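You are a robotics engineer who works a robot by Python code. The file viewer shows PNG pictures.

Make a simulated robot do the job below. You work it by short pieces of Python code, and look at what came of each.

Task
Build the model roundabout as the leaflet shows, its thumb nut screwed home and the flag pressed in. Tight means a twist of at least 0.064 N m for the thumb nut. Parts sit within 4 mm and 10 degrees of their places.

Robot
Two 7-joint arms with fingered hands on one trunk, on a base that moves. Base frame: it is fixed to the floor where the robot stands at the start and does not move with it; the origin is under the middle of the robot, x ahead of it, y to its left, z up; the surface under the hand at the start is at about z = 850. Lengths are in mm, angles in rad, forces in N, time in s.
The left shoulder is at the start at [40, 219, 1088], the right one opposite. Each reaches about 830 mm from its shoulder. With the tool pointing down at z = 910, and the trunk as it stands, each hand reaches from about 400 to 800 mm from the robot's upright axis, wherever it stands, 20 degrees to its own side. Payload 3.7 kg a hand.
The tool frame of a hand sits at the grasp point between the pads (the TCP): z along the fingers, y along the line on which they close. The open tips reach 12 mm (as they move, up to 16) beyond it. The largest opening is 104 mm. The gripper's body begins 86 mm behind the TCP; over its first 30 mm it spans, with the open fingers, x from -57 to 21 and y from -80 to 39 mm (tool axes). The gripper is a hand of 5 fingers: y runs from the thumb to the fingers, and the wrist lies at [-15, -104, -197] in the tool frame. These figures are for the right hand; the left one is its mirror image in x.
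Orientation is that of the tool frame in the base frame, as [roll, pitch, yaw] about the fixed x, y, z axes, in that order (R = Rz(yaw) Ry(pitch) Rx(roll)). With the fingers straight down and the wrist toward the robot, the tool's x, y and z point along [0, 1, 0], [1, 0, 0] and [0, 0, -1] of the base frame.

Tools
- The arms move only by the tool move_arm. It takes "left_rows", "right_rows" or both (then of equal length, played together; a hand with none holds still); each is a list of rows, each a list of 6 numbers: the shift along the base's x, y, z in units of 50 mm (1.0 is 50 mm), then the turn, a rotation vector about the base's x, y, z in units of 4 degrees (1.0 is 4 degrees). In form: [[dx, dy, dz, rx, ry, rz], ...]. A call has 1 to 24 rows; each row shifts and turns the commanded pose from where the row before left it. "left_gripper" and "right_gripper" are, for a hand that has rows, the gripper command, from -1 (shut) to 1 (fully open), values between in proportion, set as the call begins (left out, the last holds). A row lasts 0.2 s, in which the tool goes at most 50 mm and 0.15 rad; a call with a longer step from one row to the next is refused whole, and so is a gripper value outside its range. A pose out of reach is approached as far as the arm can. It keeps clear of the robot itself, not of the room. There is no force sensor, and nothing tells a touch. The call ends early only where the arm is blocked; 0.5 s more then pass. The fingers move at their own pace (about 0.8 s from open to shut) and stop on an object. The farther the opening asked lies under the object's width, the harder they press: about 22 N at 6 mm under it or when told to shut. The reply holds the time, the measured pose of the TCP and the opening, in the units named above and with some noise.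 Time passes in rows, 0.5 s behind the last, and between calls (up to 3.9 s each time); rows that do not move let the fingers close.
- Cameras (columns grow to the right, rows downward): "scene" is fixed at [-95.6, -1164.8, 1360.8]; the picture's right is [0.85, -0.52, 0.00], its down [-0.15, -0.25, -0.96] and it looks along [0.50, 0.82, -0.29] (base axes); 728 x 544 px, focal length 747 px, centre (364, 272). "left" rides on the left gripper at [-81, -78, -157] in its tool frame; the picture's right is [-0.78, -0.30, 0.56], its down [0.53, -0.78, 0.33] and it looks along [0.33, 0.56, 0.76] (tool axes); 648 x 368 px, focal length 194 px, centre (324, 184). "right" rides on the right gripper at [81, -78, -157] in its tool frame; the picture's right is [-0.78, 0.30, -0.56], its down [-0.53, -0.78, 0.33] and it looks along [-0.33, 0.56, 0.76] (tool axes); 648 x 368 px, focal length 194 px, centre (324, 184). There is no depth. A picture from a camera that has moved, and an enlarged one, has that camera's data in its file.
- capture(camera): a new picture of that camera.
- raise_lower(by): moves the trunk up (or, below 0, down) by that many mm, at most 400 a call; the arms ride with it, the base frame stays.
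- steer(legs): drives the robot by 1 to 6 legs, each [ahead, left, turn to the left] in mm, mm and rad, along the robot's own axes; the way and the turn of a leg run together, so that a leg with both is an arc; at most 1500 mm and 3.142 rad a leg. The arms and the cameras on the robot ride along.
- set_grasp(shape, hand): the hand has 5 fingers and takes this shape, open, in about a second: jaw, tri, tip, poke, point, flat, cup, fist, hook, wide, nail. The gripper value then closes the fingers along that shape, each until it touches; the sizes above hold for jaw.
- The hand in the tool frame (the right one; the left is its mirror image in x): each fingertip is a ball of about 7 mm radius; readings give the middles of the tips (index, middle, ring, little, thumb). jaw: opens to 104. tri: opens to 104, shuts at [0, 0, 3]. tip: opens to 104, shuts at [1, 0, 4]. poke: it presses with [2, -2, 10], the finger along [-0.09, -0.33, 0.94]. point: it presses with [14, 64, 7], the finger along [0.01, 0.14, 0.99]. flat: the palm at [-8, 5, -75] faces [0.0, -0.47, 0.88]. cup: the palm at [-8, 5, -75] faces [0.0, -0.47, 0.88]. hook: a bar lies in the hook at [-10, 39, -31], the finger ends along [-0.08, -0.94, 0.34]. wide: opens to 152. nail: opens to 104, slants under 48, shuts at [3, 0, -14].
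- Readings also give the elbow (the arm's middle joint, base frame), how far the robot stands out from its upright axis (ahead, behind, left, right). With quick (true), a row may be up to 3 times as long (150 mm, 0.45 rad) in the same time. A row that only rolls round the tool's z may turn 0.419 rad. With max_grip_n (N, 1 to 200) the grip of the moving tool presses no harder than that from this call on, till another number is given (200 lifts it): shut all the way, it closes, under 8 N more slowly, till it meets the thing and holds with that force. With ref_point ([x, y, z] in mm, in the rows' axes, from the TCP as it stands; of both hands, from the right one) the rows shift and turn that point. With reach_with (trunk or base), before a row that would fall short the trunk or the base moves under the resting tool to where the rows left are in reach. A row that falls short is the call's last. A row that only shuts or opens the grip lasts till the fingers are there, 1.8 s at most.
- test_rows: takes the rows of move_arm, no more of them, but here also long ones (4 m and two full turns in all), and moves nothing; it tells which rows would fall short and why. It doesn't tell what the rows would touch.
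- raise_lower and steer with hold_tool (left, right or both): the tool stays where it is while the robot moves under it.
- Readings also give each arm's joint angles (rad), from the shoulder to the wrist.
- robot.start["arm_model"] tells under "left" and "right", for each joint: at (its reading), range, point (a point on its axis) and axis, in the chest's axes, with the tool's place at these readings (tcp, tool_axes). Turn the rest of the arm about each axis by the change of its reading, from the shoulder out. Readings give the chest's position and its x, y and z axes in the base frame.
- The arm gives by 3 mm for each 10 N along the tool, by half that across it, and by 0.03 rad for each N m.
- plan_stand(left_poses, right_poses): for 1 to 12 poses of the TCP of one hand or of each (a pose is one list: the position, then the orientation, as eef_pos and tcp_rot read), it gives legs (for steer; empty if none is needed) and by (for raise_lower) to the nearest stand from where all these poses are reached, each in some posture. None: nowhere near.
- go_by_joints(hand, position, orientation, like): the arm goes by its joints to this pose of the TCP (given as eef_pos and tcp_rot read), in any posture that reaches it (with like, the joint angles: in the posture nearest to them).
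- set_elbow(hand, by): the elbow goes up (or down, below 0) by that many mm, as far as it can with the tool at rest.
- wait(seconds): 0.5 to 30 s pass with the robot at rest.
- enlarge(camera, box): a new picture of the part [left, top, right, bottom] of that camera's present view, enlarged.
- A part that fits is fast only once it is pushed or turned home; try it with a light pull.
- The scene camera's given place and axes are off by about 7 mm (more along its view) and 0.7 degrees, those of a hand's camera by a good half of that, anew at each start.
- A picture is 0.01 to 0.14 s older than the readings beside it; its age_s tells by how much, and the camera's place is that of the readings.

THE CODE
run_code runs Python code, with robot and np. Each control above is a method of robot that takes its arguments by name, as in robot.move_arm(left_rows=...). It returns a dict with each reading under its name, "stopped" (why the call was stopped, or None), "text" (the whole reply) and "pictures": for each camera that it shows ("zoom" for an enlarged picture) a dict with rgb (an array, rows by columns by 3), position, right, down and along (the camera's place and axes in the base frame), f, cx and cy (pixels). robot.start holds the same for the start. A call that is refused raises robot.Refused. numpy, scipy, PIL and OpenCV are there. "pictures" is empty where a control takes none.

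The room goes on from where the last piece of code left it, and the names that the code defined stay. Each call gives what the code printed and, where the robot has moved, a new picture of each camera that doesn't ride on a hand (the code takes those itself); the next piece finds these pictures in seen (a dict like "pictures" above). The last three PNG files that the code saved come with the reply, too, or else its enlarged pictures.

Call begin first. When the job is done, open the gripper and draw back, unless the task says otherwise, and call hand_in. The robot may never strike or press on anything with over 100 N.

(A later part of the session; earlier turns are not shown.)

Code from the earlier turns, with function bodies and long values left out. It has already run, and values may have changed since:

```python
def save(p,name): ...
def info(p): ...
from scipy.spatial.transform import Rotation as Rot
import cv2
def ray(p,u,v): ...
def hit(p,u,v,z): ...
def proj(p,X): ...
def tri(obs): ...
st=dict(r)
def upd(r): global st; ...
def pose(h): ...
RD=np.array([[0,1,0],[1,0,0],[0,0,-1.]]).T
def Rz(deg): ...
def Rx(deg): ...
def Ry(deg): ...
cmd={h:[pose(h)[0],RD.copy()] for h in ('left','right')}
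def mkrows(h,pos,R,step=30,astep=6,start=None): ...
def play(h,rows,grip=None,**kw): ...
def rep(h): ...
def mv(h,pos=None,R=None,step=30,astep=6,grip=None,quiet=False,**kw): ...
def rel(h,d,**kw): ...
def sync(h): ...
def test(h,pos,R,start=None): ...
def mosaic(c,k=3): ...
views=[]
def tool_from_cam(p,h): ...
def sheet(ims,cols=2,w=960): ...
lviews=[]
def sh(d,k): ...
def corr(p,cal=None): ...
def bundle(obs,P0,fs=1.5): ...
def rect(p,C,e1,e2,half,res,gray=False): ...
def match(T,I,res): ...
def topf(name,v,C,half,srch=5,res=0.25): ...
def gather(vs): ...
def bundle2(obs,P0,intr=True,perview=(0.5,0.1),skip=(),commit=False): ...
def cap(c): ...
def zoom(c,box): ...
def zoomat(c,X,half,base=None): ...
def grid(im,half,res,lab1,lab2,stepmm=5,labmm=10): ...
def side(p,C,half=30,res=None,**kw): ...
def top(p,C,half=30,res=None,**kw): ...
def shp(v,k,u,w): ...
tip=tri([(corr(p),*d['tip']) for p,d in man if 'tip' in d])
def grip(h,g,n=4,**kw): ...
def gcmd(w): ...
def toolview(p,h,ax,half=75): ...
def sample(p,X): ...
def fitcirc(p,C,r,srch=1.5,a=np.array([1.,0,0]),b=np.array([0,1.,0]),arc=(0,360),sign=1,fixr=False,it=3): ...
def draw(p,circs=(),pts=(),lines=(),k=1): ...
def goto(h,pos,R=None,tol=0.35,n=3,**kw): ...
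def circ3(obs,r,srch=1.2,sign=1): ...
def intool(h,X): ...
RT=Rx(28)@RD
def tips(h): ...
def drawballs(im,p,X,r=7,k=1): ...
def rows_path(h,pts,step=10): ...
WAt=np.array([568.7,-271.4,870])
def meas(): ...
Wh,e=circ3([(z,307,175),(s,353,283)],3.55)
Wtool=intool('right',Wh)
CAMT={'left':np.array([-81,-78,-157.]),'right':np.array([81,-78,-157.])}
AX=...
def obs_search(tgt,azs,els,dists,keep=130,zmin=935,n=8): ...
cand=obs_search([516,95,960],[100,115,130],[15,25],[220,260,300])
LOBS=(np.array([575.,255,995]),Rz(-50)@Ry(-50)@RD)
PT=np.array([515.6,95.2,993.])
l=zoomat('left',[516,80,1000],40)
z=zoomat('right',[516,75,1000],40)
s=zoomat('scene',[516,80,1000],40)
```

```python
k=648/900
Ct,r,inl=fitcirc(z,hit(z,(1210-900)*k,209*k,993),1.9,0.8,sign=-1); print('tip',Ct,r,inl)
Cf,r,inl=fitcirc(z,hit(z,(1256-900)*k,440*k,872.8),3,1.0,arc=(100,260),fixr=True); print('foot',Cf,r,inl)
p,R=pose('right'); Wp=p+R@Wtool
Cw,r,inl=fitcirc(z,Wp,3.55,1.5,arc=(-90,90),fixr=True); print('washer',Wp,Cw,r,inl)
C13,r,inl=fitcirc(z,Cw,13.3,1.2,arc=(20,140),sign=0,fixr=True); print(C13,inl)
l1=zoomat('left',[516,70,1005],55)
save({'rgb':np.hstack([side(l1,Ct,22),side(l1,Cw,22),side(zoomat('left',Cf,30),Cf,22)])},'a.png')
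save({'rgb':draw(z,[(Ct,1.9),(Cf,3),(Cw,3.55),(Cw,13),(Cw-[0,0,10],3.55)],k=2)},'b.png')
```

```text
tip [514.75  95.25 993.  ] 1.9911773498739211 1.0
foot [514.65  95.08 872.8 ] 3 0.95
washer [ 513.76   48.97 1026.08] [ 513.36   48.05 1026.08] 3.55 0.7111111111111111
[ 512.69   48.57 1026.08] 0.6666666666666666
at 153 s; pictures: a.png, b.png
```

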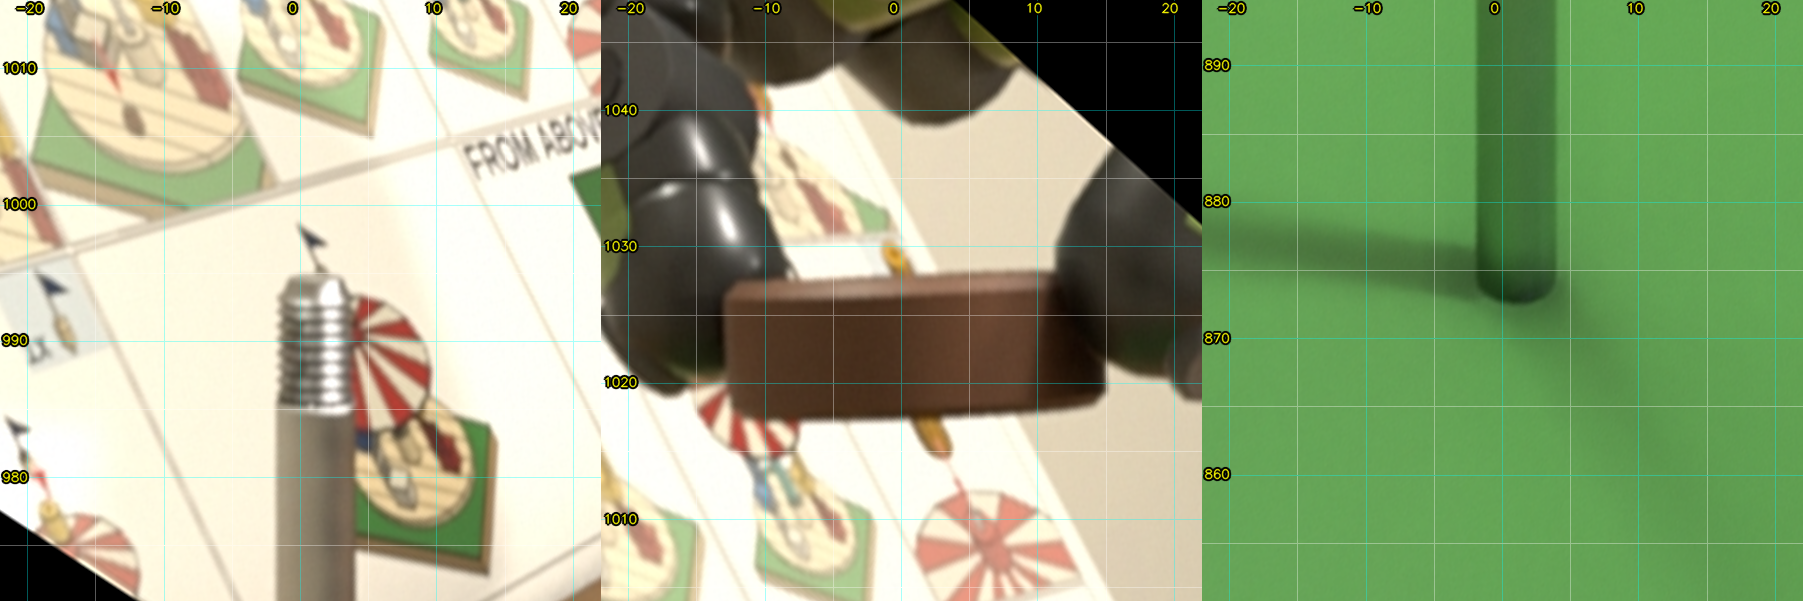

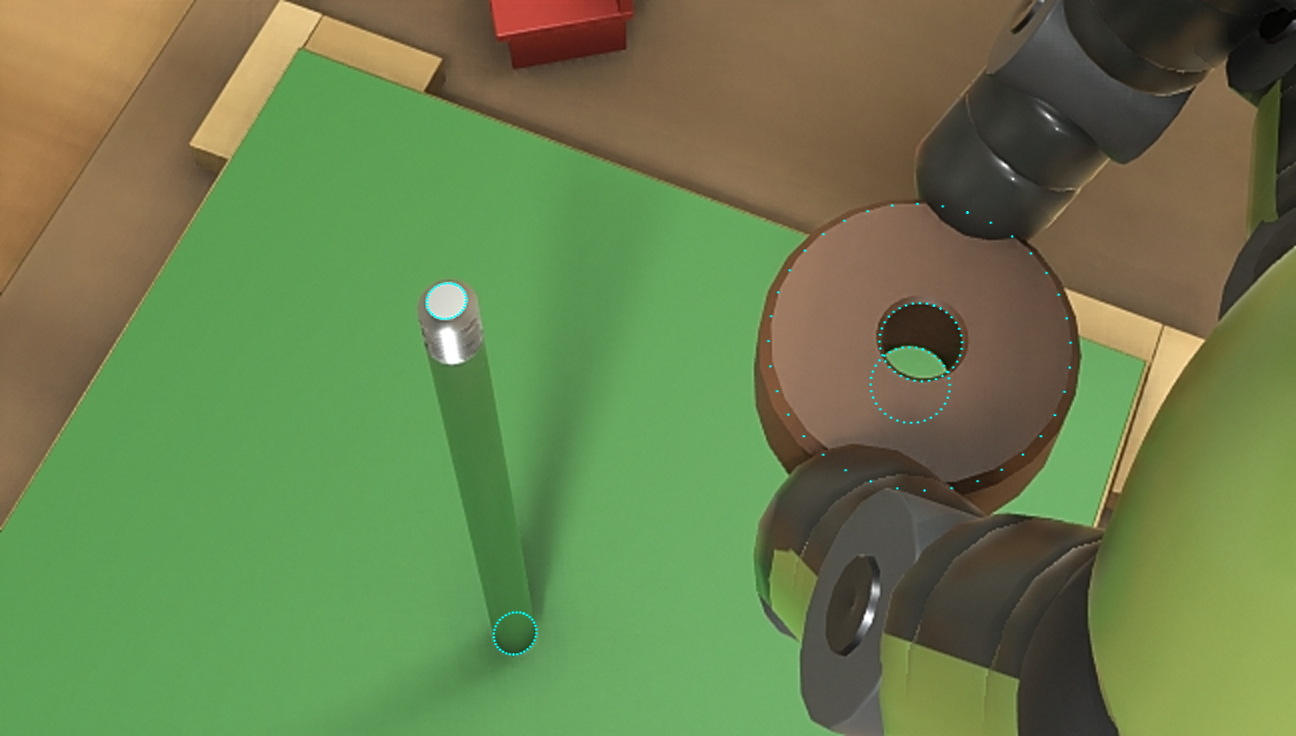

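```python
PX=np.array([514.7,95.2,0]); PT=PX+[0,0,993]; BZ=872.8
d=PT-l1['position']; d[2]=0; d/=np.linalg.norm(d); LA=np.array([d[1],-d[0],0]); LD=d
LSH=-(1.1*LA+np.array([0,0,1.4]))
def lz(X,half):
    q=zoomat('left',X,half); q['position']=q['position']+LSH; return q
def put(h,ptool,X,R=None,**kw):
    R=cmd[h][1] if R is None else R
    return mv(h,np.array(X,float)-R@np.array(ptool),R,**kw)
Wtool=intool('right',[513.3,48.2,1026.1])
RW=Ry(-2.2)@RT
put('right',Wtool,PT+[0,0,20],RW,step=15)
put('right',Wtool,PT+[0,0,14],RW,step=3)
def look_w():
    z=zoomat('right',PT,25); l=lz(PT+[0,0,5],30)
    Cf,r,inl=fitcirc(zoomat('right',PX+[0,0,BZ],20),PX+[0,0,BZ],3,2,arc=(100,260),fixr=True)
    p,R=pose('right'); Wp=p+R@Wtool; print('washer',Wp,'foot',Cf,inl)
    save({'rgb':np.hstack([side(l,PT+[0,0,3],20),cv2.resize(draw(z,[(PT,2),(Wp,3.55),(Wp-[0,0,10],3.55)],[],[(PX+[0,0,BZ],PT)],k=2),(1058,601))])},'a.png')
look_w()
```

```text
right t 154.7 pos [ 517.3   94.9 1018.4] err [1.33 1.6  1.55] roterr [-0.25  0.24  0.06] w 20.6
right t 155.4 pos [ 515.9   95.4 1011.4] err [-0.07  2.1   0.55] roterr [-0.25  0.24  0.18] w 20.6
washer [ 514.61   97.28 1007.55] foot [514.71  95.71 872.8 ] 1.0
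at 155 s; pictures: scene, a.png
```

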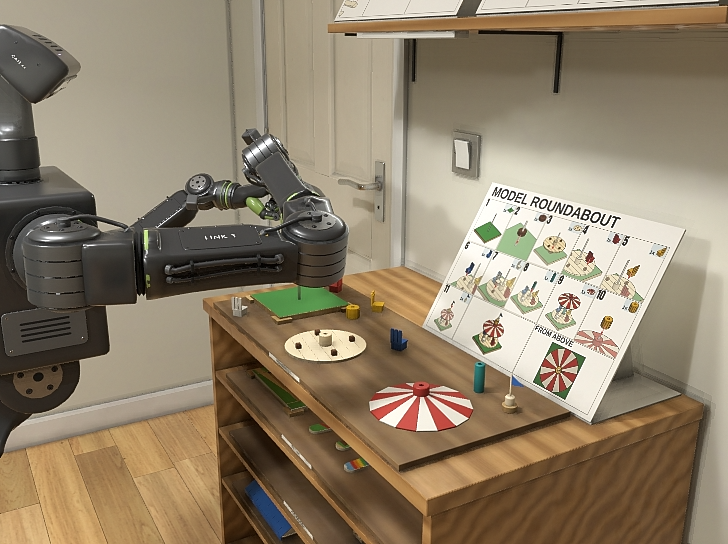

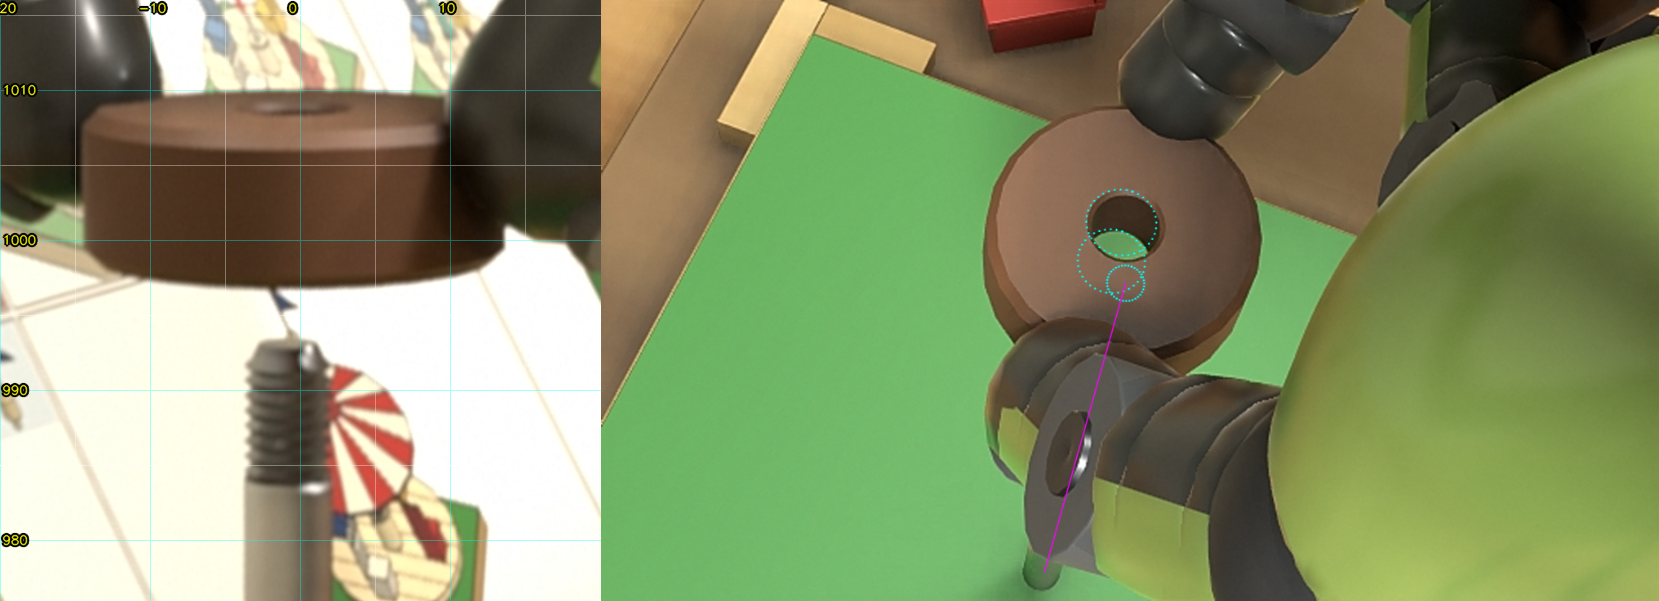

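```python
rel('right',[0.4,-0.8,-4],step=2); look_w()
```

```text
right t 156.5 pos [ 516.8   93.4 1007.4] err [0.43 0.9  0.55] roterr [-0.25  0.24  0.18] w 20.6
washer [ 515.51   95.28 1003.55] foot [514.64  96.05 872.8 ] 1.0
at 156 s; pictures: scene, a.png
```

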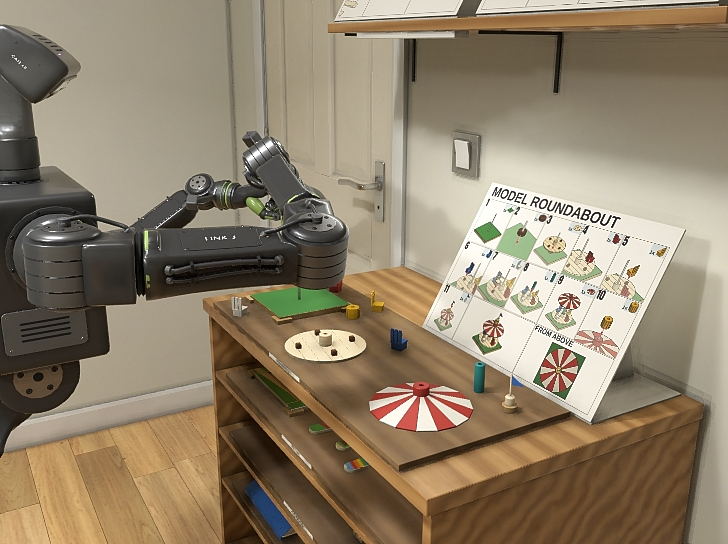

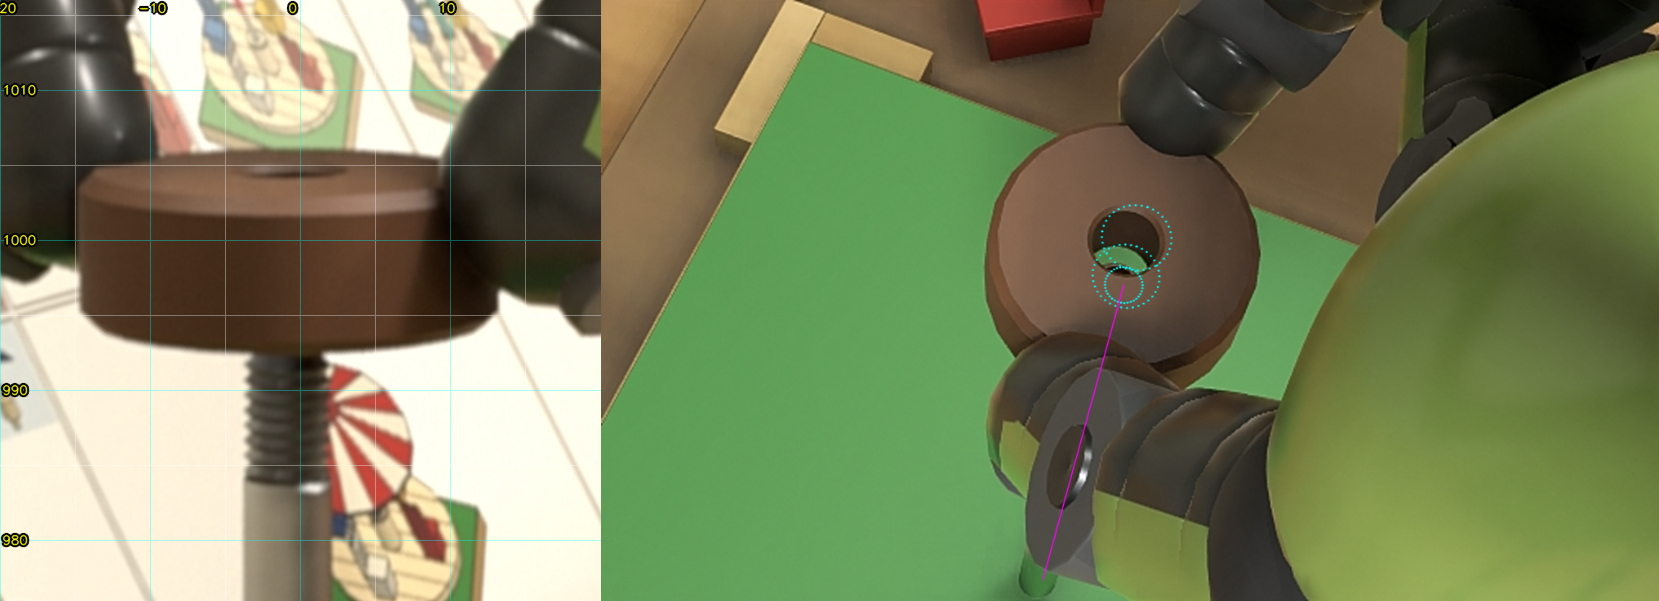

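```python
# nominal camera mounts from the calibration views, so a picture gives the tool pose at the time it was taken
MOUNT={}
for h,vs in (('right',views[1:]),('left',lviews)):
    Rs=[];ts=[]
    for v in vs:
        p,R=v['tool']; Rc=np.array([v['right'],v['down'],v['along']]).T
        Rs.append(R.T@Rc); ts.append(R.T@(np.array(v['position'])-p))
    MOUNT[h]=(np.median(ts,0),Rot.from_matrix(np.array(Rs)).mean().as_matrix()); print(h,MOUNT[h][0],np.std(ts,0))
def ptool(p):
    raw=p['raw']; Rc=Rot.from_matrix(np.array([raw['right'],raw['down'],raw['along']]).T).as_matrix()
    t,Rm=MOUNT[p['cam']]; R=Rc@Rm.T; return np.array(raw['position'])-R@t,R
def look_w(zc=None):
    z=zoomat('right',pose('right')[0],30); p,R=ptool(z); Wp=p+R@Wtool; print('tool',p,'washer',Wp)
    l=lz(Wp,40)
    save({'rgb':np.hstack([side(l,[PX[0],PX[1],Wp[2]],30),cv2.resize(draw(z,[(PT,2),(Wp,3.55)],[],[(PX+[0,0,BZ],PT)],k=2),(1058,601))])},'a.png')
rel('right',[0,0,-16],step=2); look_w()
```

```text
right [  80.18  -77.55 -157.45] [0.38 1.26 1.01]
left [ -81.14  -79.63 -157.57] [0.82 0.77 0.61]
right t 158.6 pos [516.9  92.8 990.7] err [ 0.53  0.3  -0.15] roterr [-0.25  0.24  0.18] w 22.4
tool [515.09  92.51 992.67] washer [513.78  94.4  988.83]
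at 159 s; pictures: scene, a.png
```

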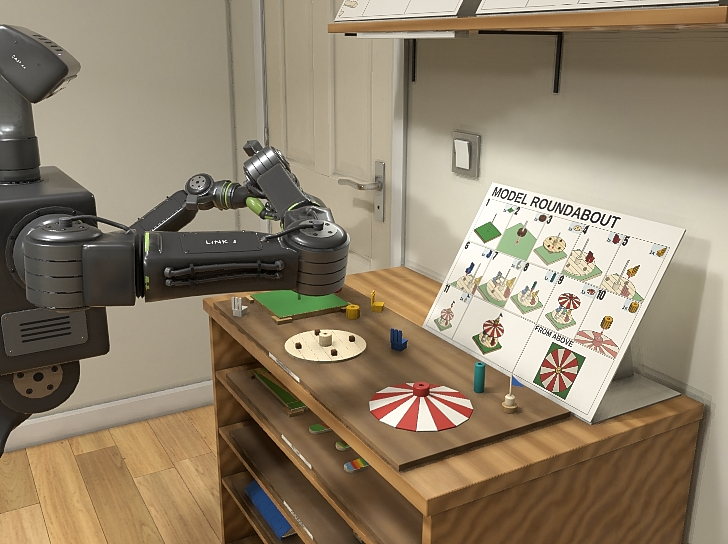

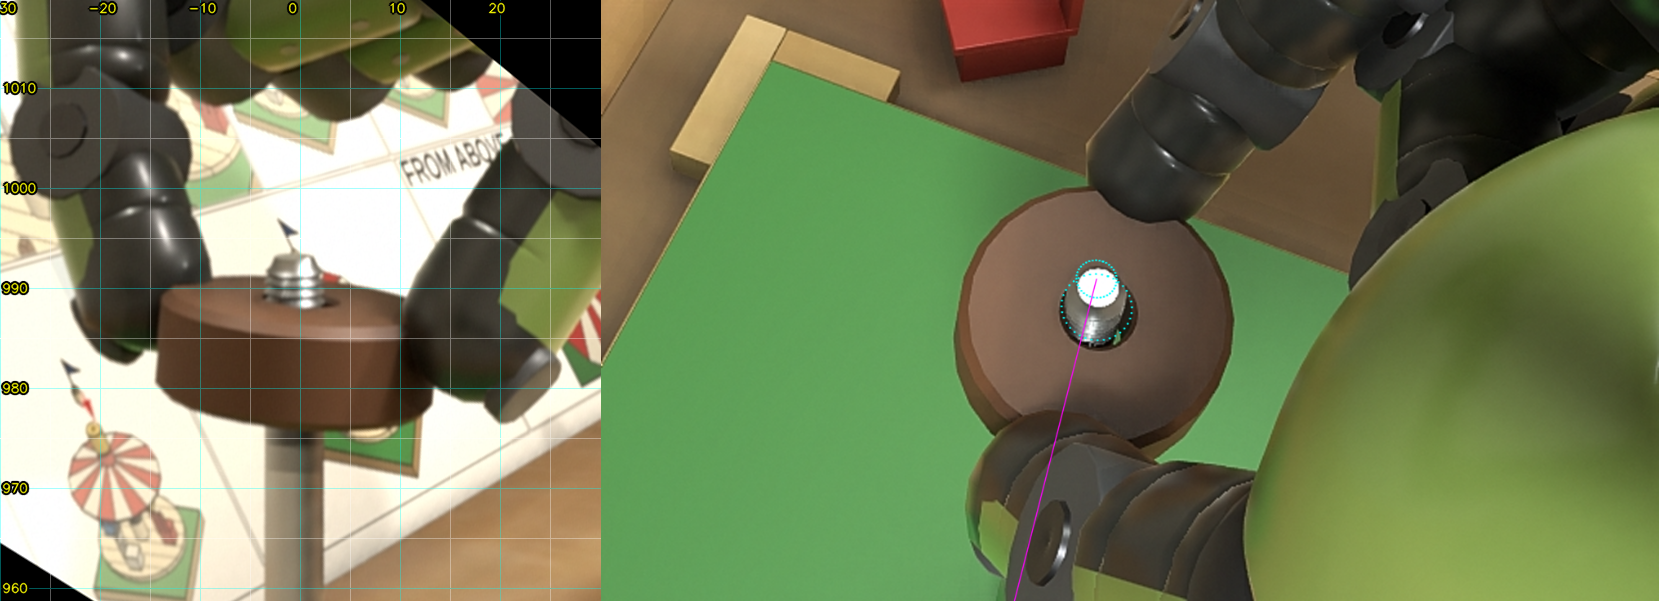

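```python
def look2(X,half=60,name='a.png'):
    l=lz(X,half*1.4); z=zoomat('right',pose('right')[0],45)
    save({'rgb':np.hstack([side(l,X,half),cv2.resize(z['rgb'],(1058,601))])},name)
rel('right',[0,0,-55],step=5); print(st['right_elbow'],st['right_fingertips'])
look2(PX+[0,0,960],50)
```

```text
right t 161.1 pos [517.4  92.5 936.2] err [ 1.03 -0.    0.35] roterr [-0.25  0.24  0.06] w 20.5
[343.9, -295.9, 1050.2] [[0.5, 16.6, 3.8], [-8.8, -2.8, -59.0], [-24.6, -4.1, -65.0], [-36.2, -4.6, -70.9], [-0.3, -21.5, 3.2]]
at 161 s; pictures: scene, a.png
```

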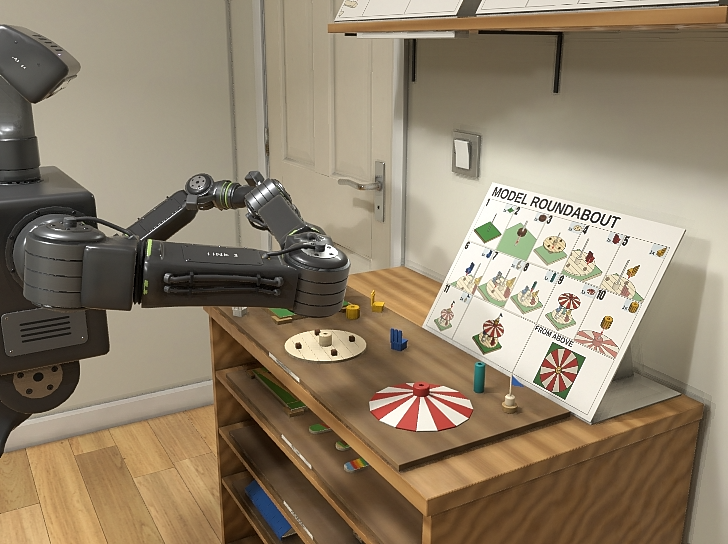

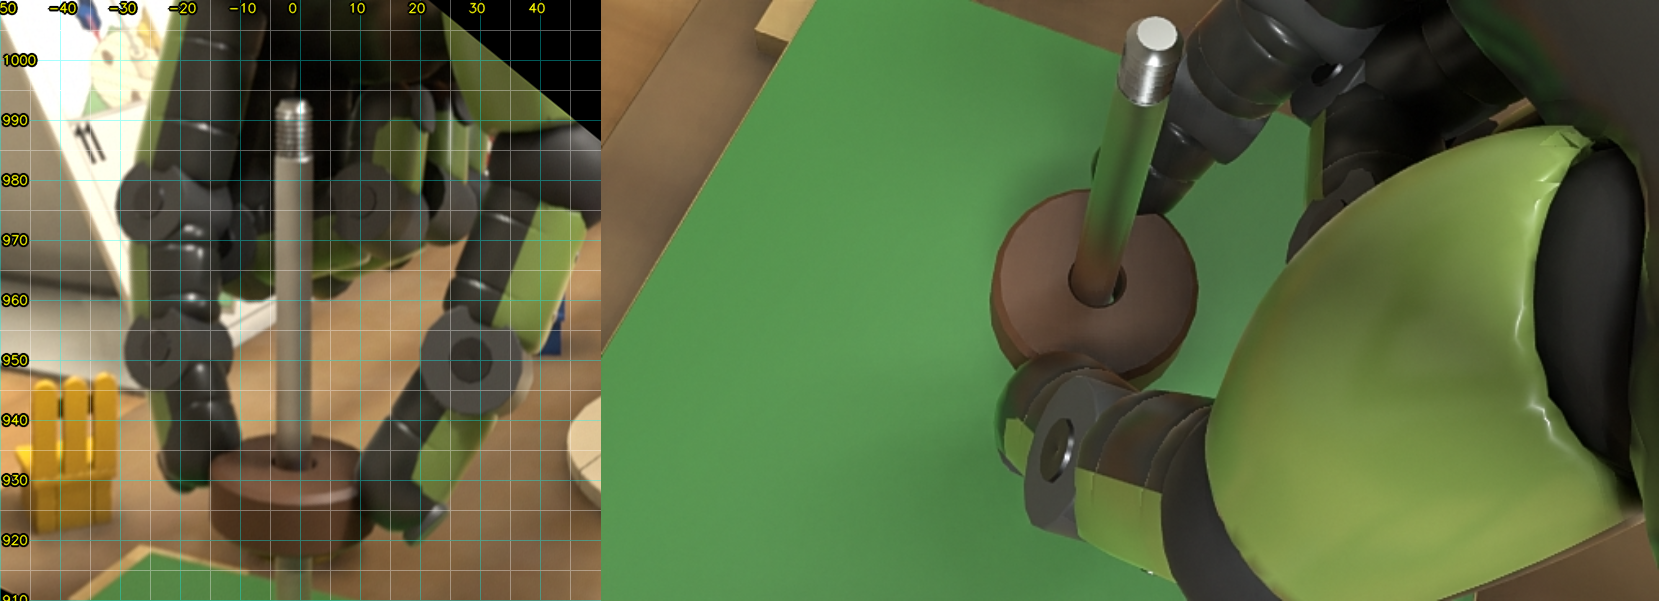

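```python
rel('right',[0,0,-48],step=5); print(st['right_elbow'],st['right_fingertips'])
look2(PX+[0,0,900],40,'a.png')
grip('right',gcmd(44),1); print(st['right_grip_width'])
rel('right',[0,-5,25],step=8); rel('right',[0,-70,40],step=20)
look2(PX+[0,0,900],40,'b.png')
```

```text
right t 163.6 pos [516.8  94.  888.2] err [0.43 1.5  0.35] roterr [-0.25  0.24  0.06] w 20.1
[340.3, -297.4, 1020.7] [[0.5, 16.6, 3.8], [-8.8, -2.8, -59.0], [-24.6, -4.1, -65.0], [-36.2, -4.6, -70.9], [1.1, -20.1, 3.0]]
43.2
right t 166.3 pos [515.7  88.4 911.9] err [-0.67  0.9  -0.95] roterr [-0.25  0.24  0.18] w 43.2
right t 167.9 pos [516.8  16.8 953.6] err [ 0.43 -0.7   0.75] roterr [-0.25  0.24  0.18] w 43.2
at 168 s; pictures: scene, a.png, b.png
```

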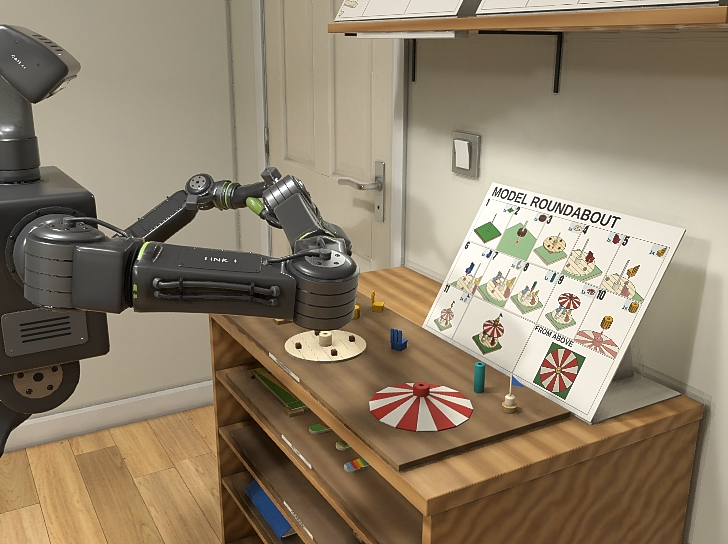

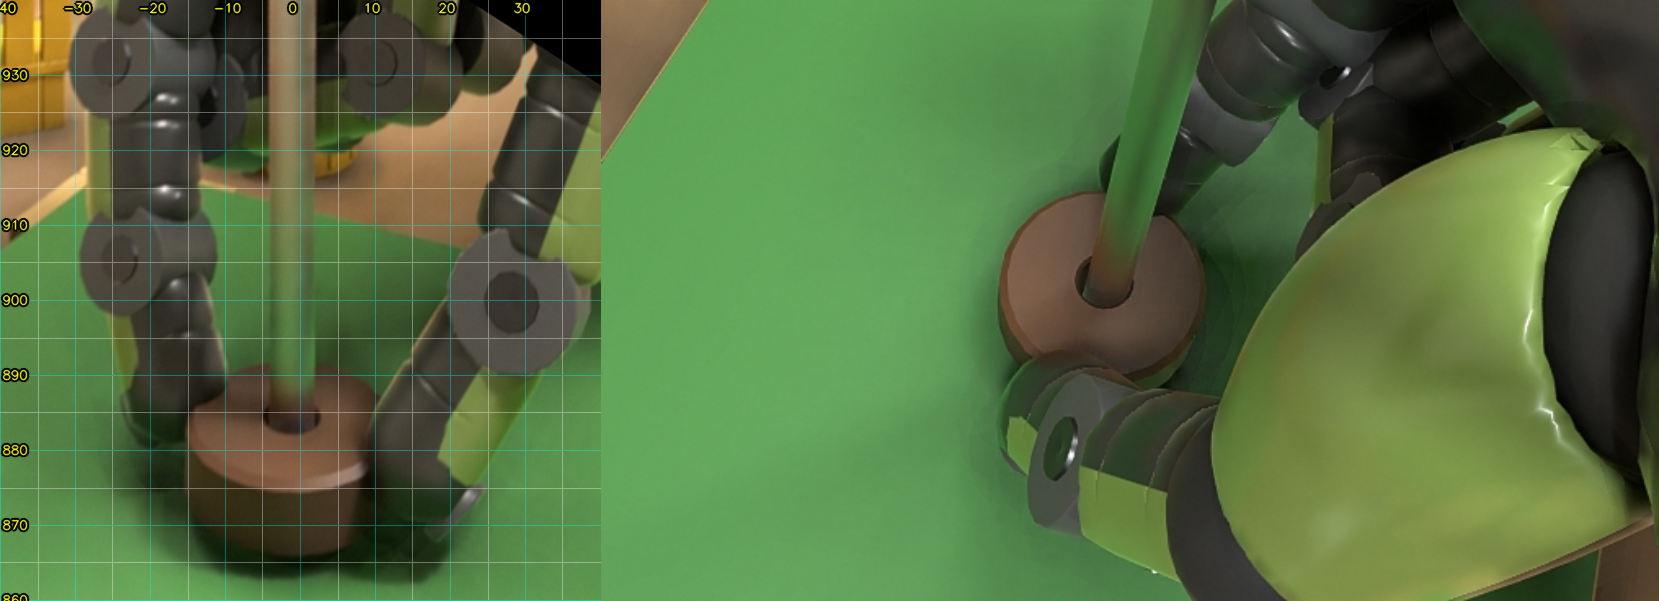

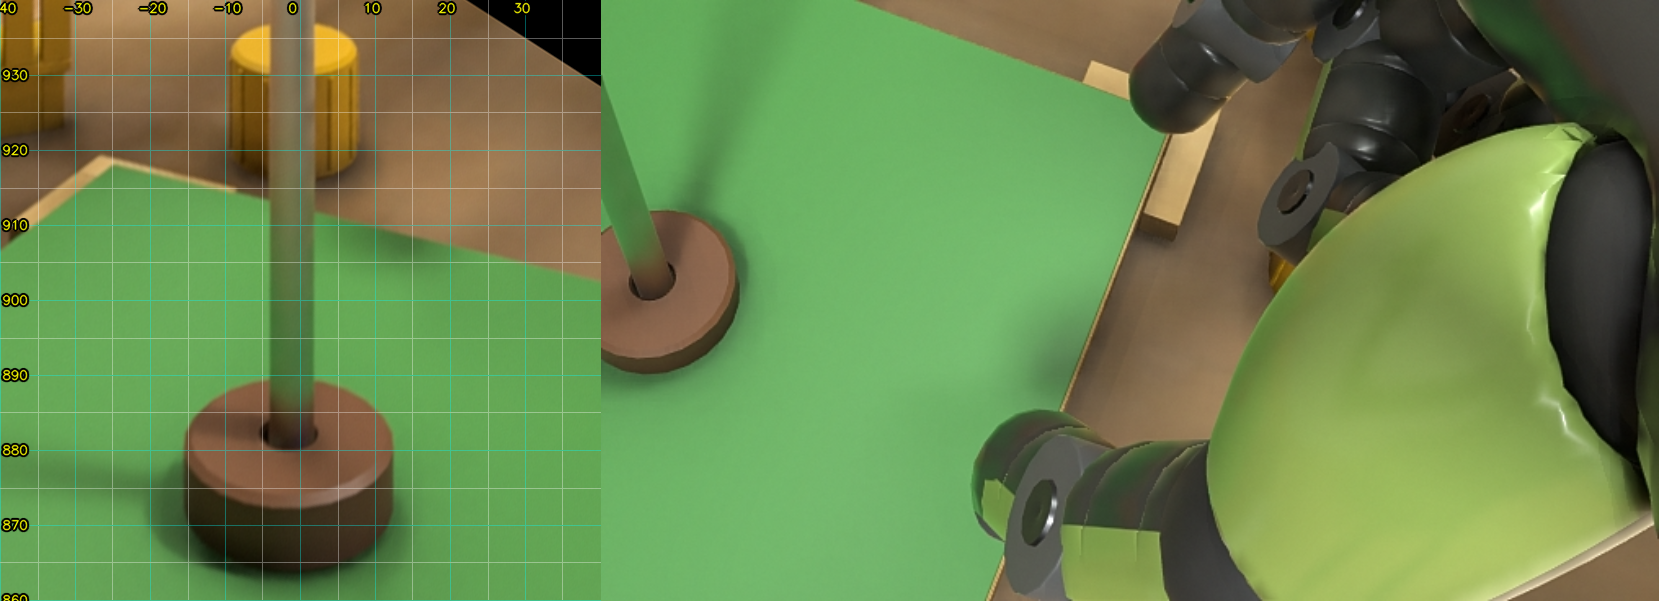

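```python
rel('right',[0,-60,40],step=25)
HUB=np.array([456.9,-122.7,885.2]); R=Rz(-10)@RD
mv('right',[HUB[0],HUB[1],950],R)
upd(robot.set_grasp(shape='tri',hand='right')); grip('right',gcmd(36),1); print(st['right_grip_width'],st['right_fingertips'],st['right_elbow'],st['right_joint angles'])
mv('right',[HUB[0]-0.7,HUB[1],905],R,step=12)
def rel_in_tool(z,X):
    p,R=ptool(z); return R.T@(np.array(X)-p)
MOUNT['right']=(np.array([81,-78,-157.]),MOUNT['right'][1]); MOUNT['left']=(np.array([-81,-78,-157.]),MOUNT['left'][1])
z=zoomat('right',HUB,60); C,r,inl=fitcirc(z,HUB,3.55,2,fixr=True); print(C,r,inl,rel_in_tool(z,C))
save({'rgb':draw(z,[(C,3.5),(C,10),(C-[0,0,20],69)],k=2)},'a.png')
```

```text
right t 168.9 pos [516.4 -43.4 993.7] err [ 0.03 -0.9   0.85] roterr [-0.14  0.24  0.18] w 43.2
right t 170.4 pos [ 456.4 -123.3  953.3] err [-0.5 -0.6  3.3] roterr [ 0.15 -0.12 -0.07] w 43.2
34.4 [[9.0, 24.7, 4.0], [-8.9, 24.8, 3.2], [-26.0, -7.2, -55.8], [-36.1, -7.8, -62.0], [0.2, -25.6, 2.6]] [299.6, -404.1, 1104.7] [1.616, 0.688, -1.414, 2.135, -2.093, 1.721, -1.604]
right t 175.2 pos [ 454.2 -123.   905.4] err [-2.  -0.3  0.4] roterr [-0.28  0.08 -0.13] w 34.4
[ 456.21 -122.4   885.2 ] 3.55 0.2111111111111111 [ 0.31  2.09 20.8 ]
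at 175 s; pictures: scene, a.png
```

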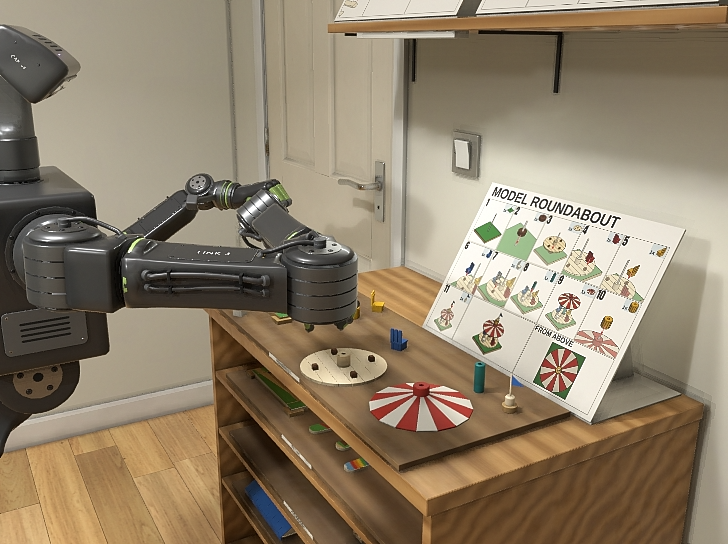

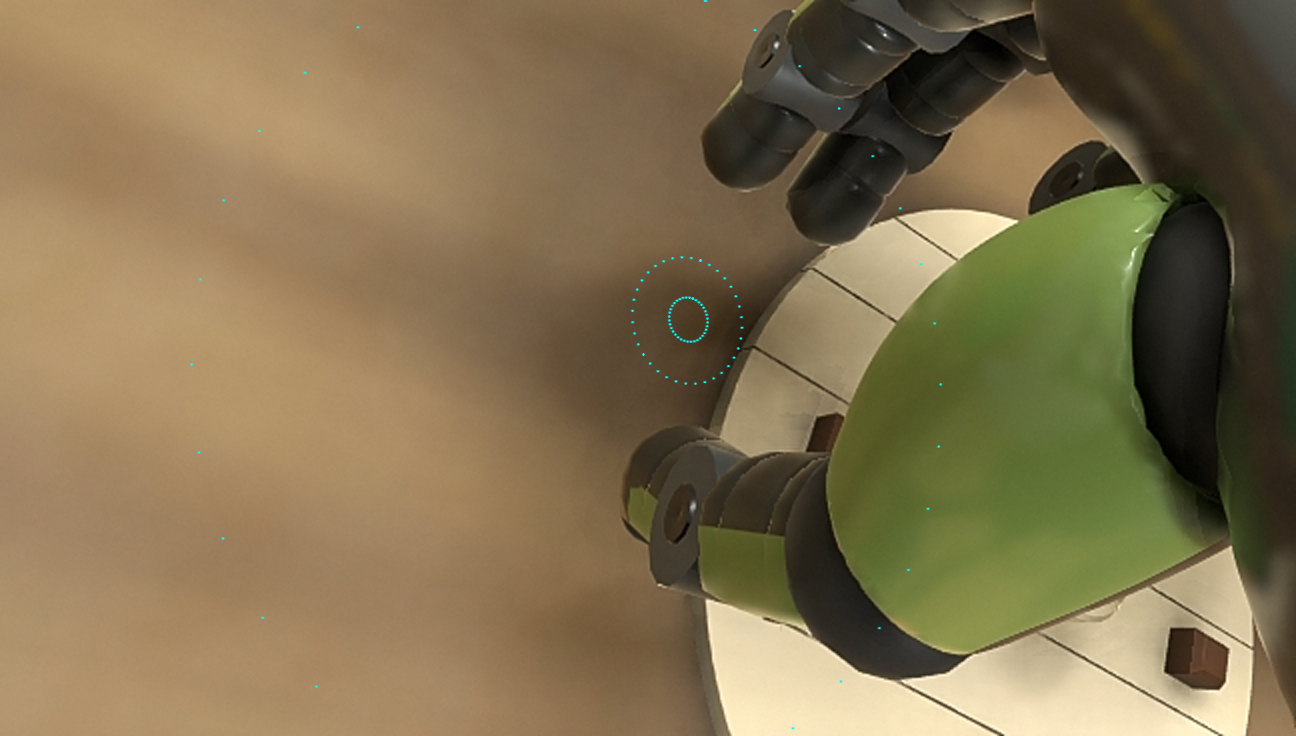

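```python
mv('right',[470,-170,1010],RD,step=20)
m=mosaic('right'); m=corr(m) if 'raw' not in m else m
save(m,'a.png')
save(zoom('scene',[220,250,540,450]),'b.png')
save(cap('left'),'c.png')
print(st['text'])
```

```text
right t 176.9 pos [ 470.6 -168.6 1009.7] err [ 0.6  1.4 -0.3] roterr [-0.06  0.09  0.01] w 33.9
time: 176.9
left_eef_pos: [574.2, 253.9, 993.9]
left_tcp_rot: [2.268, 0.001, 0.704]
left_grip_width: 0.0
left_shape: fist
left_fingertips: [[-4.9, -6.0, -57.8], [9.8, -7.3, -57.9], [25.3, -10.2, -63.0], [37.2, -10.3, -66.2], [-19.8, 17.9, -19.6]]
left_joint angles: [0.569, 0.702, -0.021, 1.581, 1.796, -1.005, -0.841]
left_elbow: [185.1, 422.7, 898.5]
right_eef_pos: [470.6, -168.6, 1009.7]
right_tcp_rot: [-3.14, 0.001, 1.571]
right_grip_width: 33.9
right_shape: tri
right_fingertips: [[9.0, 24.7, 4.0], [-8.9, 24.8, 3.2], [-26.0, -7.2, -55.8], [-36.1, -7.8, -62.0], [0.2, -25.6, 2.6]]
right_joint angles: [1.703, 0.852, -1.312, 2.07, -1.927, 1.606, -1.974]
right_elbow: [261.2, -444.4, 1124.5]
right joints allow a turn about the tool's z of: [5.411, -0.698]
trunk travel left (down, up): [-329.0, 142.0]
robot x, y, heading: [-3.7, 1.1, -0.002]
stands out: [604.0, 384.0, 494.0, 514.0]
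chest position: [0.6, 0.8, 1091.8]
chest axes: [[1.0, 0.0, -0.0016], [0.0, 1.0, -0.0003], [0.0016, 0.0003, 1.0]]
at 177 s; pictures: scene, a.png, b.png, c.png
```

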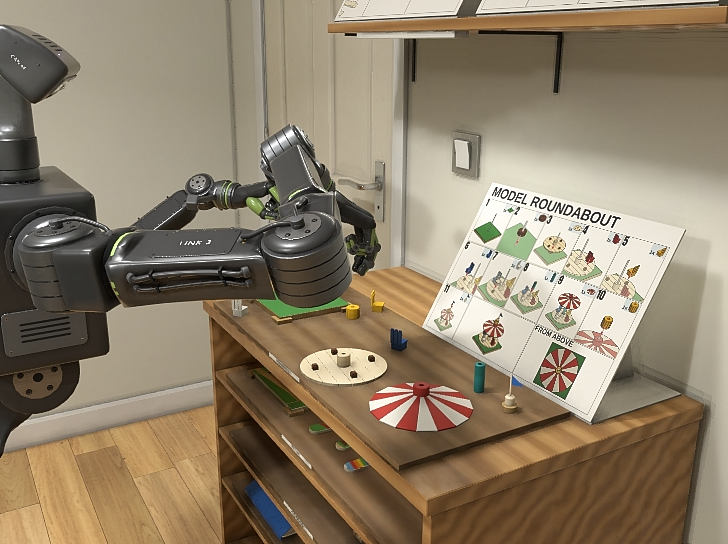

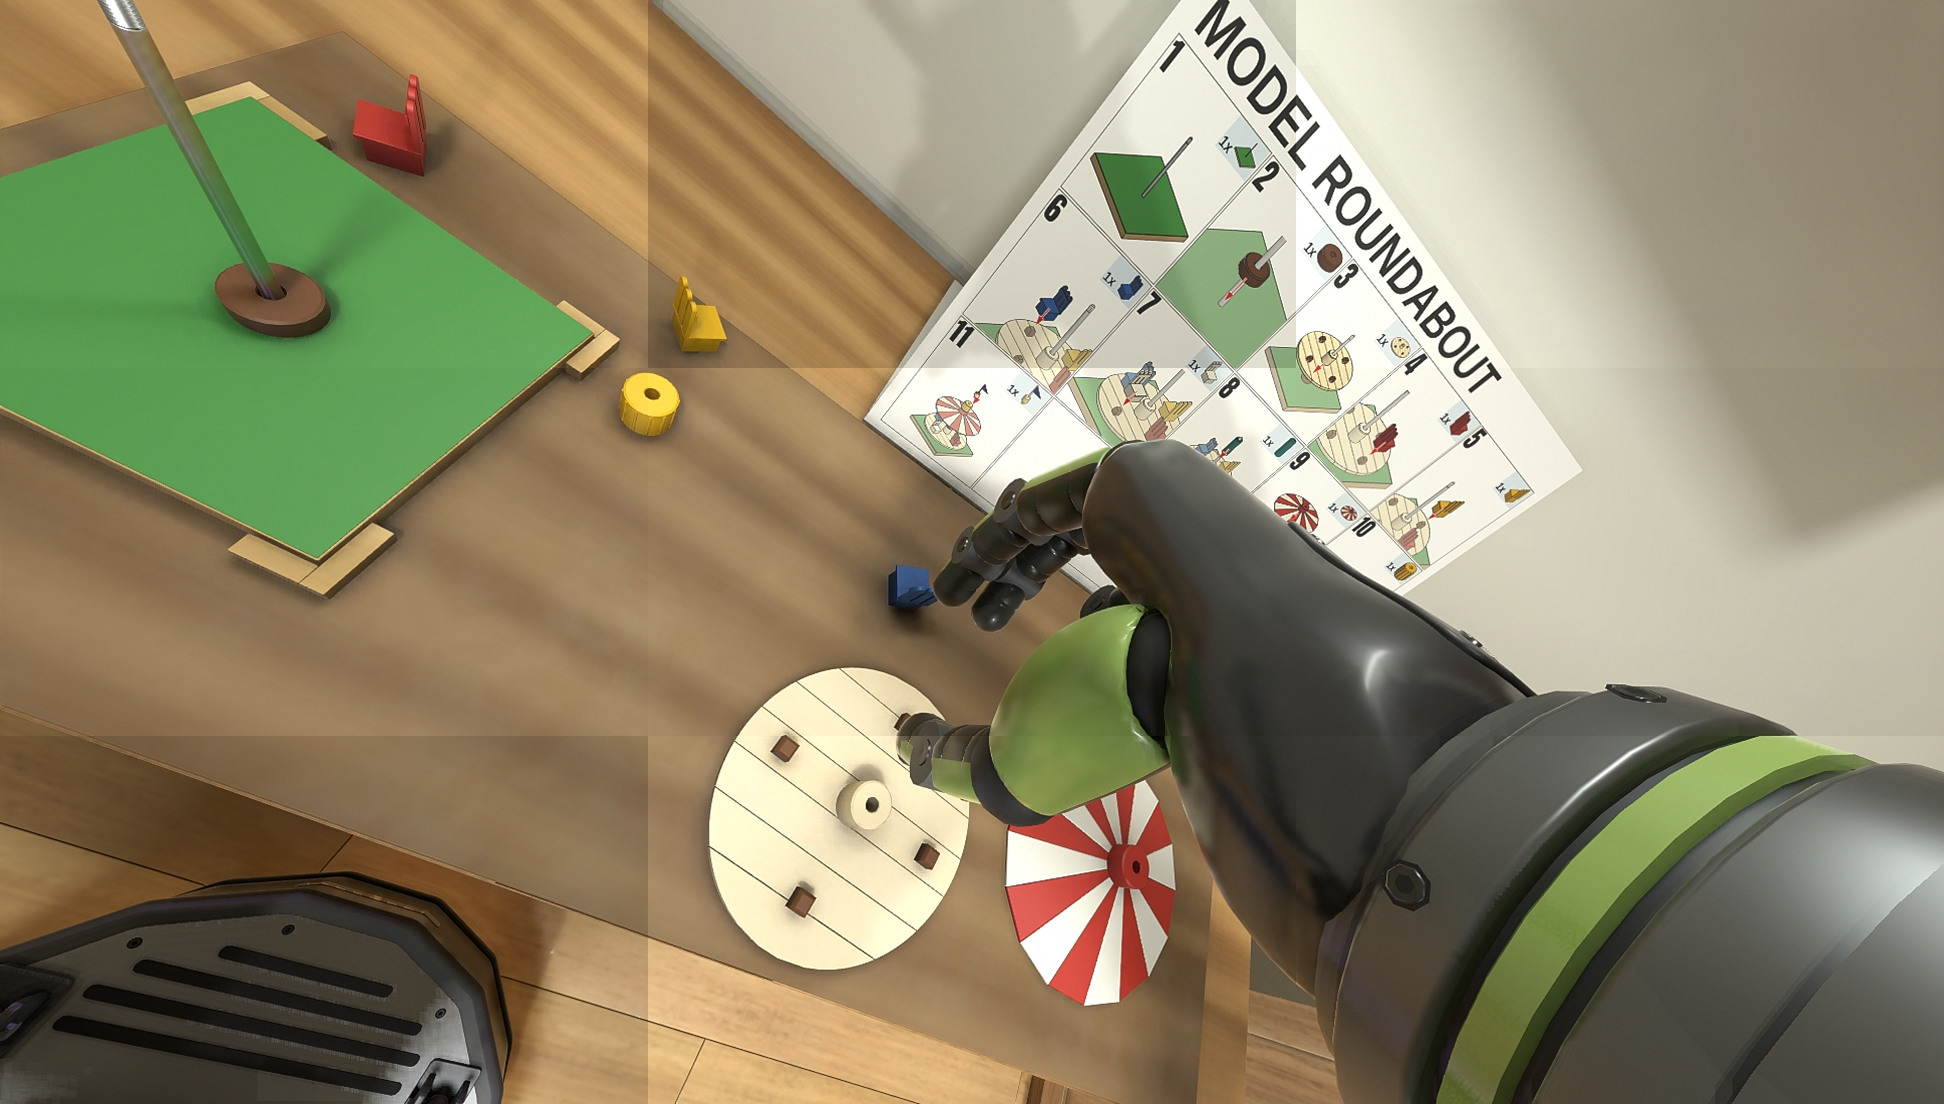

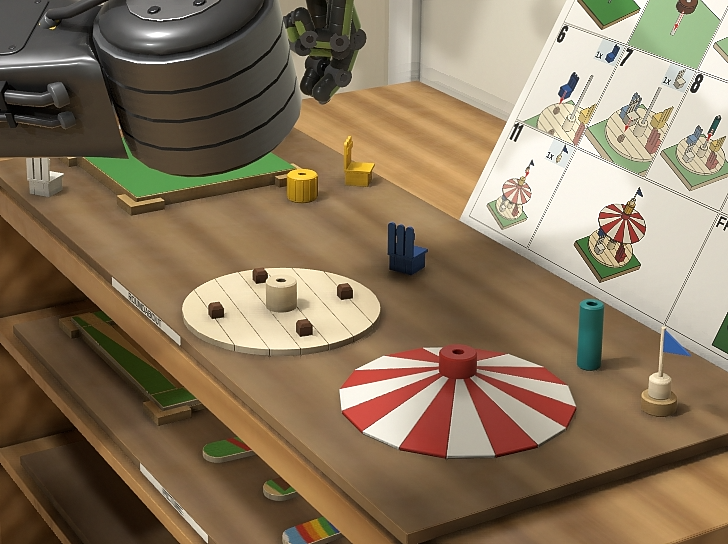

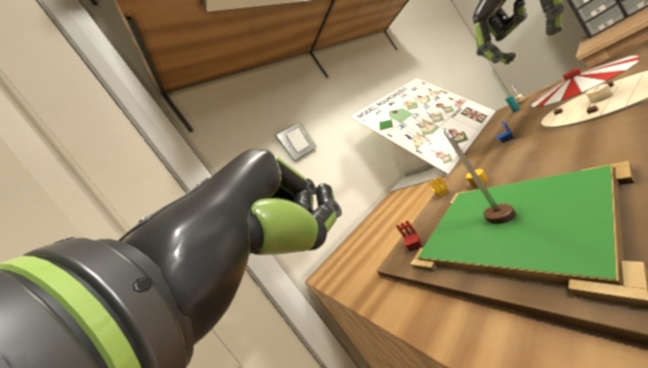

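```python
H0=hit(m,872,804,885.2); C,r,inl=fitcirc(m,H0,3.55,1.5); print(H0,C,r,inl); HUB=C
pg=[hit(m,u,v,873.5) for u,v in ((785,747),(929,855),(802,902))]; print(pg,np.degrees(np.arctan2(*(pg[0]-pg[1])[[1,0]])))
R=Rz(-10)@RD
mv('right',[HUB[0]-0.7,HUB[1],940],R,step=20)
z=zoomat('right',HUB,70); C,r,inl=fitcirc(z,HUB,3.55,2,fixr=True); print(C,r,inl,rel_in_tool(z,C))
if inl>0.6:
    HUB=(HUB+C)/2
    mv('right',[HUB[0]-0.7,HUB[1],903],R,step=12)
    z=zoomat('right',HUB,60); C,r,inl=fitcirc(z,HUB,3.55,2,fixr=True); print(C,r,inl,rel_in_tool(z,C))
save({'rgb':draw(z,[(C,3.5),(C,10),(C-[0,0,20],69)],k=2)},'a.png')
```

```text
[ 440.89 -212.75  885.2 ] [ 440.69 -213.04  885.2 ] 3.442376536833578 0.9333333333333333
[array([ 449.55, -164.45,  873.5 ]), array([ 432.07, -258.4 ,  873.5 ]), array([ 393.76, -202.87,  873.5 ])] 79.4629152968937
right t 178.4 pos [ 440.9 -211.5  941.4] err [0.91 1.54 1.4 ] roterr [0.08 0.14 0.1 ] w 33.9
[ 441.27 -215.09  885.2 ] 3.55 0.9222222222222223 [-0.95  0.02 56.4 ]
right t 179.6 pos [ 440.7 -212.4  902.8] err [ 0.42  1.66 -0.2 ] roterr [0.04 0.2  0.21] w 33.9
[ 440.95 -213.03  885.2 ] 3.55 0.7888888888888889 [ 0.37  0.15 16.88]
at 180 s; pictures: scene, a.png
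```

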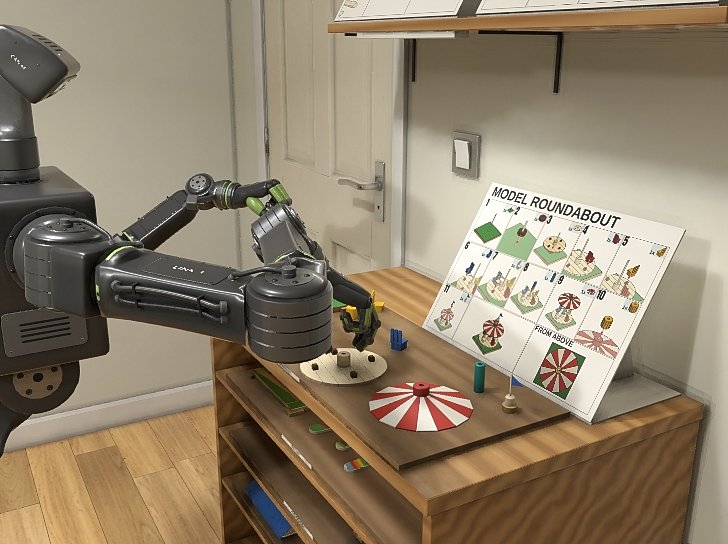

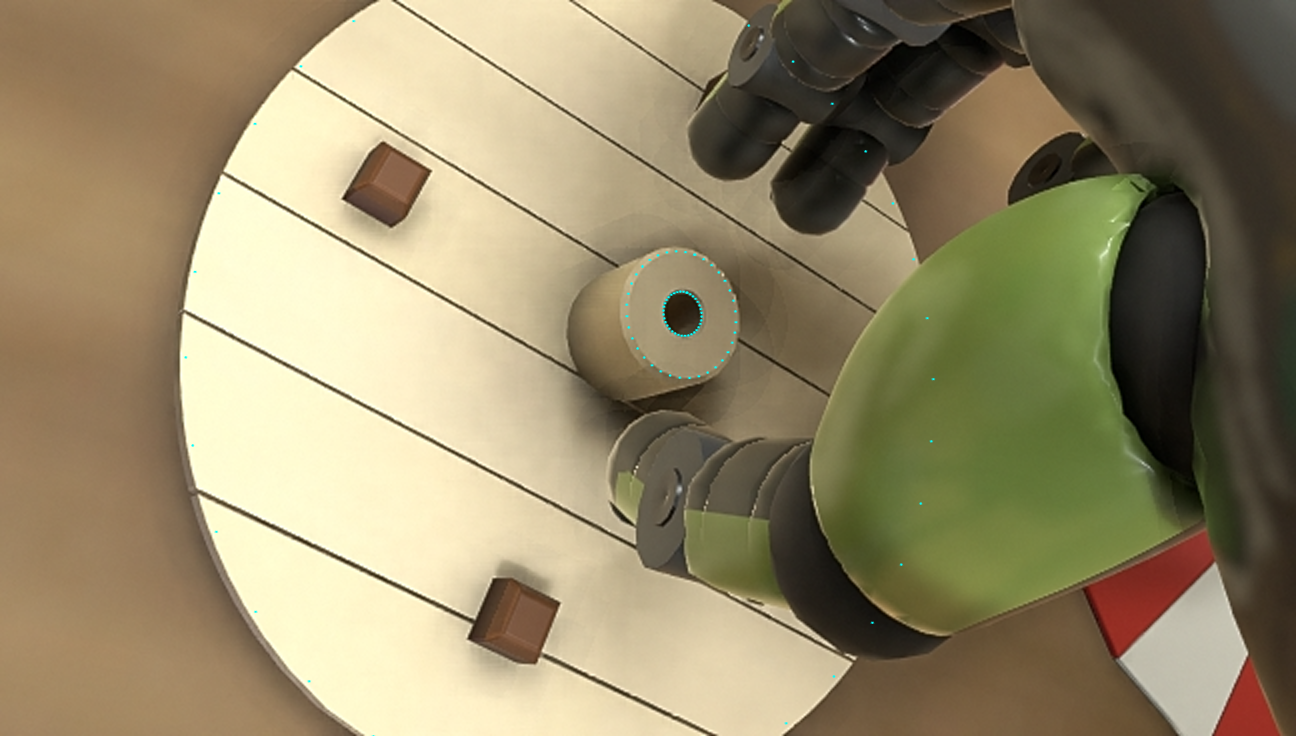

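```python
rel('right',[0,0,-19],step=6)
grip('right',-1,1,max_grip_n=12); grip('right',-1,3); print(st['right_grip_width'],st['right_fingertips'])
rel('right',[0,0,32],step=8); print(st['right_grip_width'],st['right_fingertips'])
z=zoomat('right',pose('right')[0],75); s=zoomat('scene',pose('right')[0]-[0,0,10],80)
save(z,'a.png'); save(s,'b.png')
```

```text
right t 181.0 pos [ 439.8 -212.8  882.8] err [-0.48  1.26 -1.2 ] roterr [0.04 0.2  0.27] w 33.9
13.3 [[7.7, 14.2, 3.7], [-8.4, 13.7, 4.6], [-24.3, -5.2, -65.2], [-36.5, -5.0, -69.5], [0.0, -15.4, 3.6]]
right t 184.6 pos [ 440.3 -213.7  917.2] err [0.02 0.36 1.2 ] roterr [0.02 0.09 0.27] w 13.3
13.3 [[7.7, 14.2, 3.7], [-8.4, 13.7, 4.6], [-25.2, -4.3, -65.7], [-36.5, -5.0, -69.5], [0.0, -15.4, 3.6]]
at 185 s; pictures: scene, a.png, b.png
```

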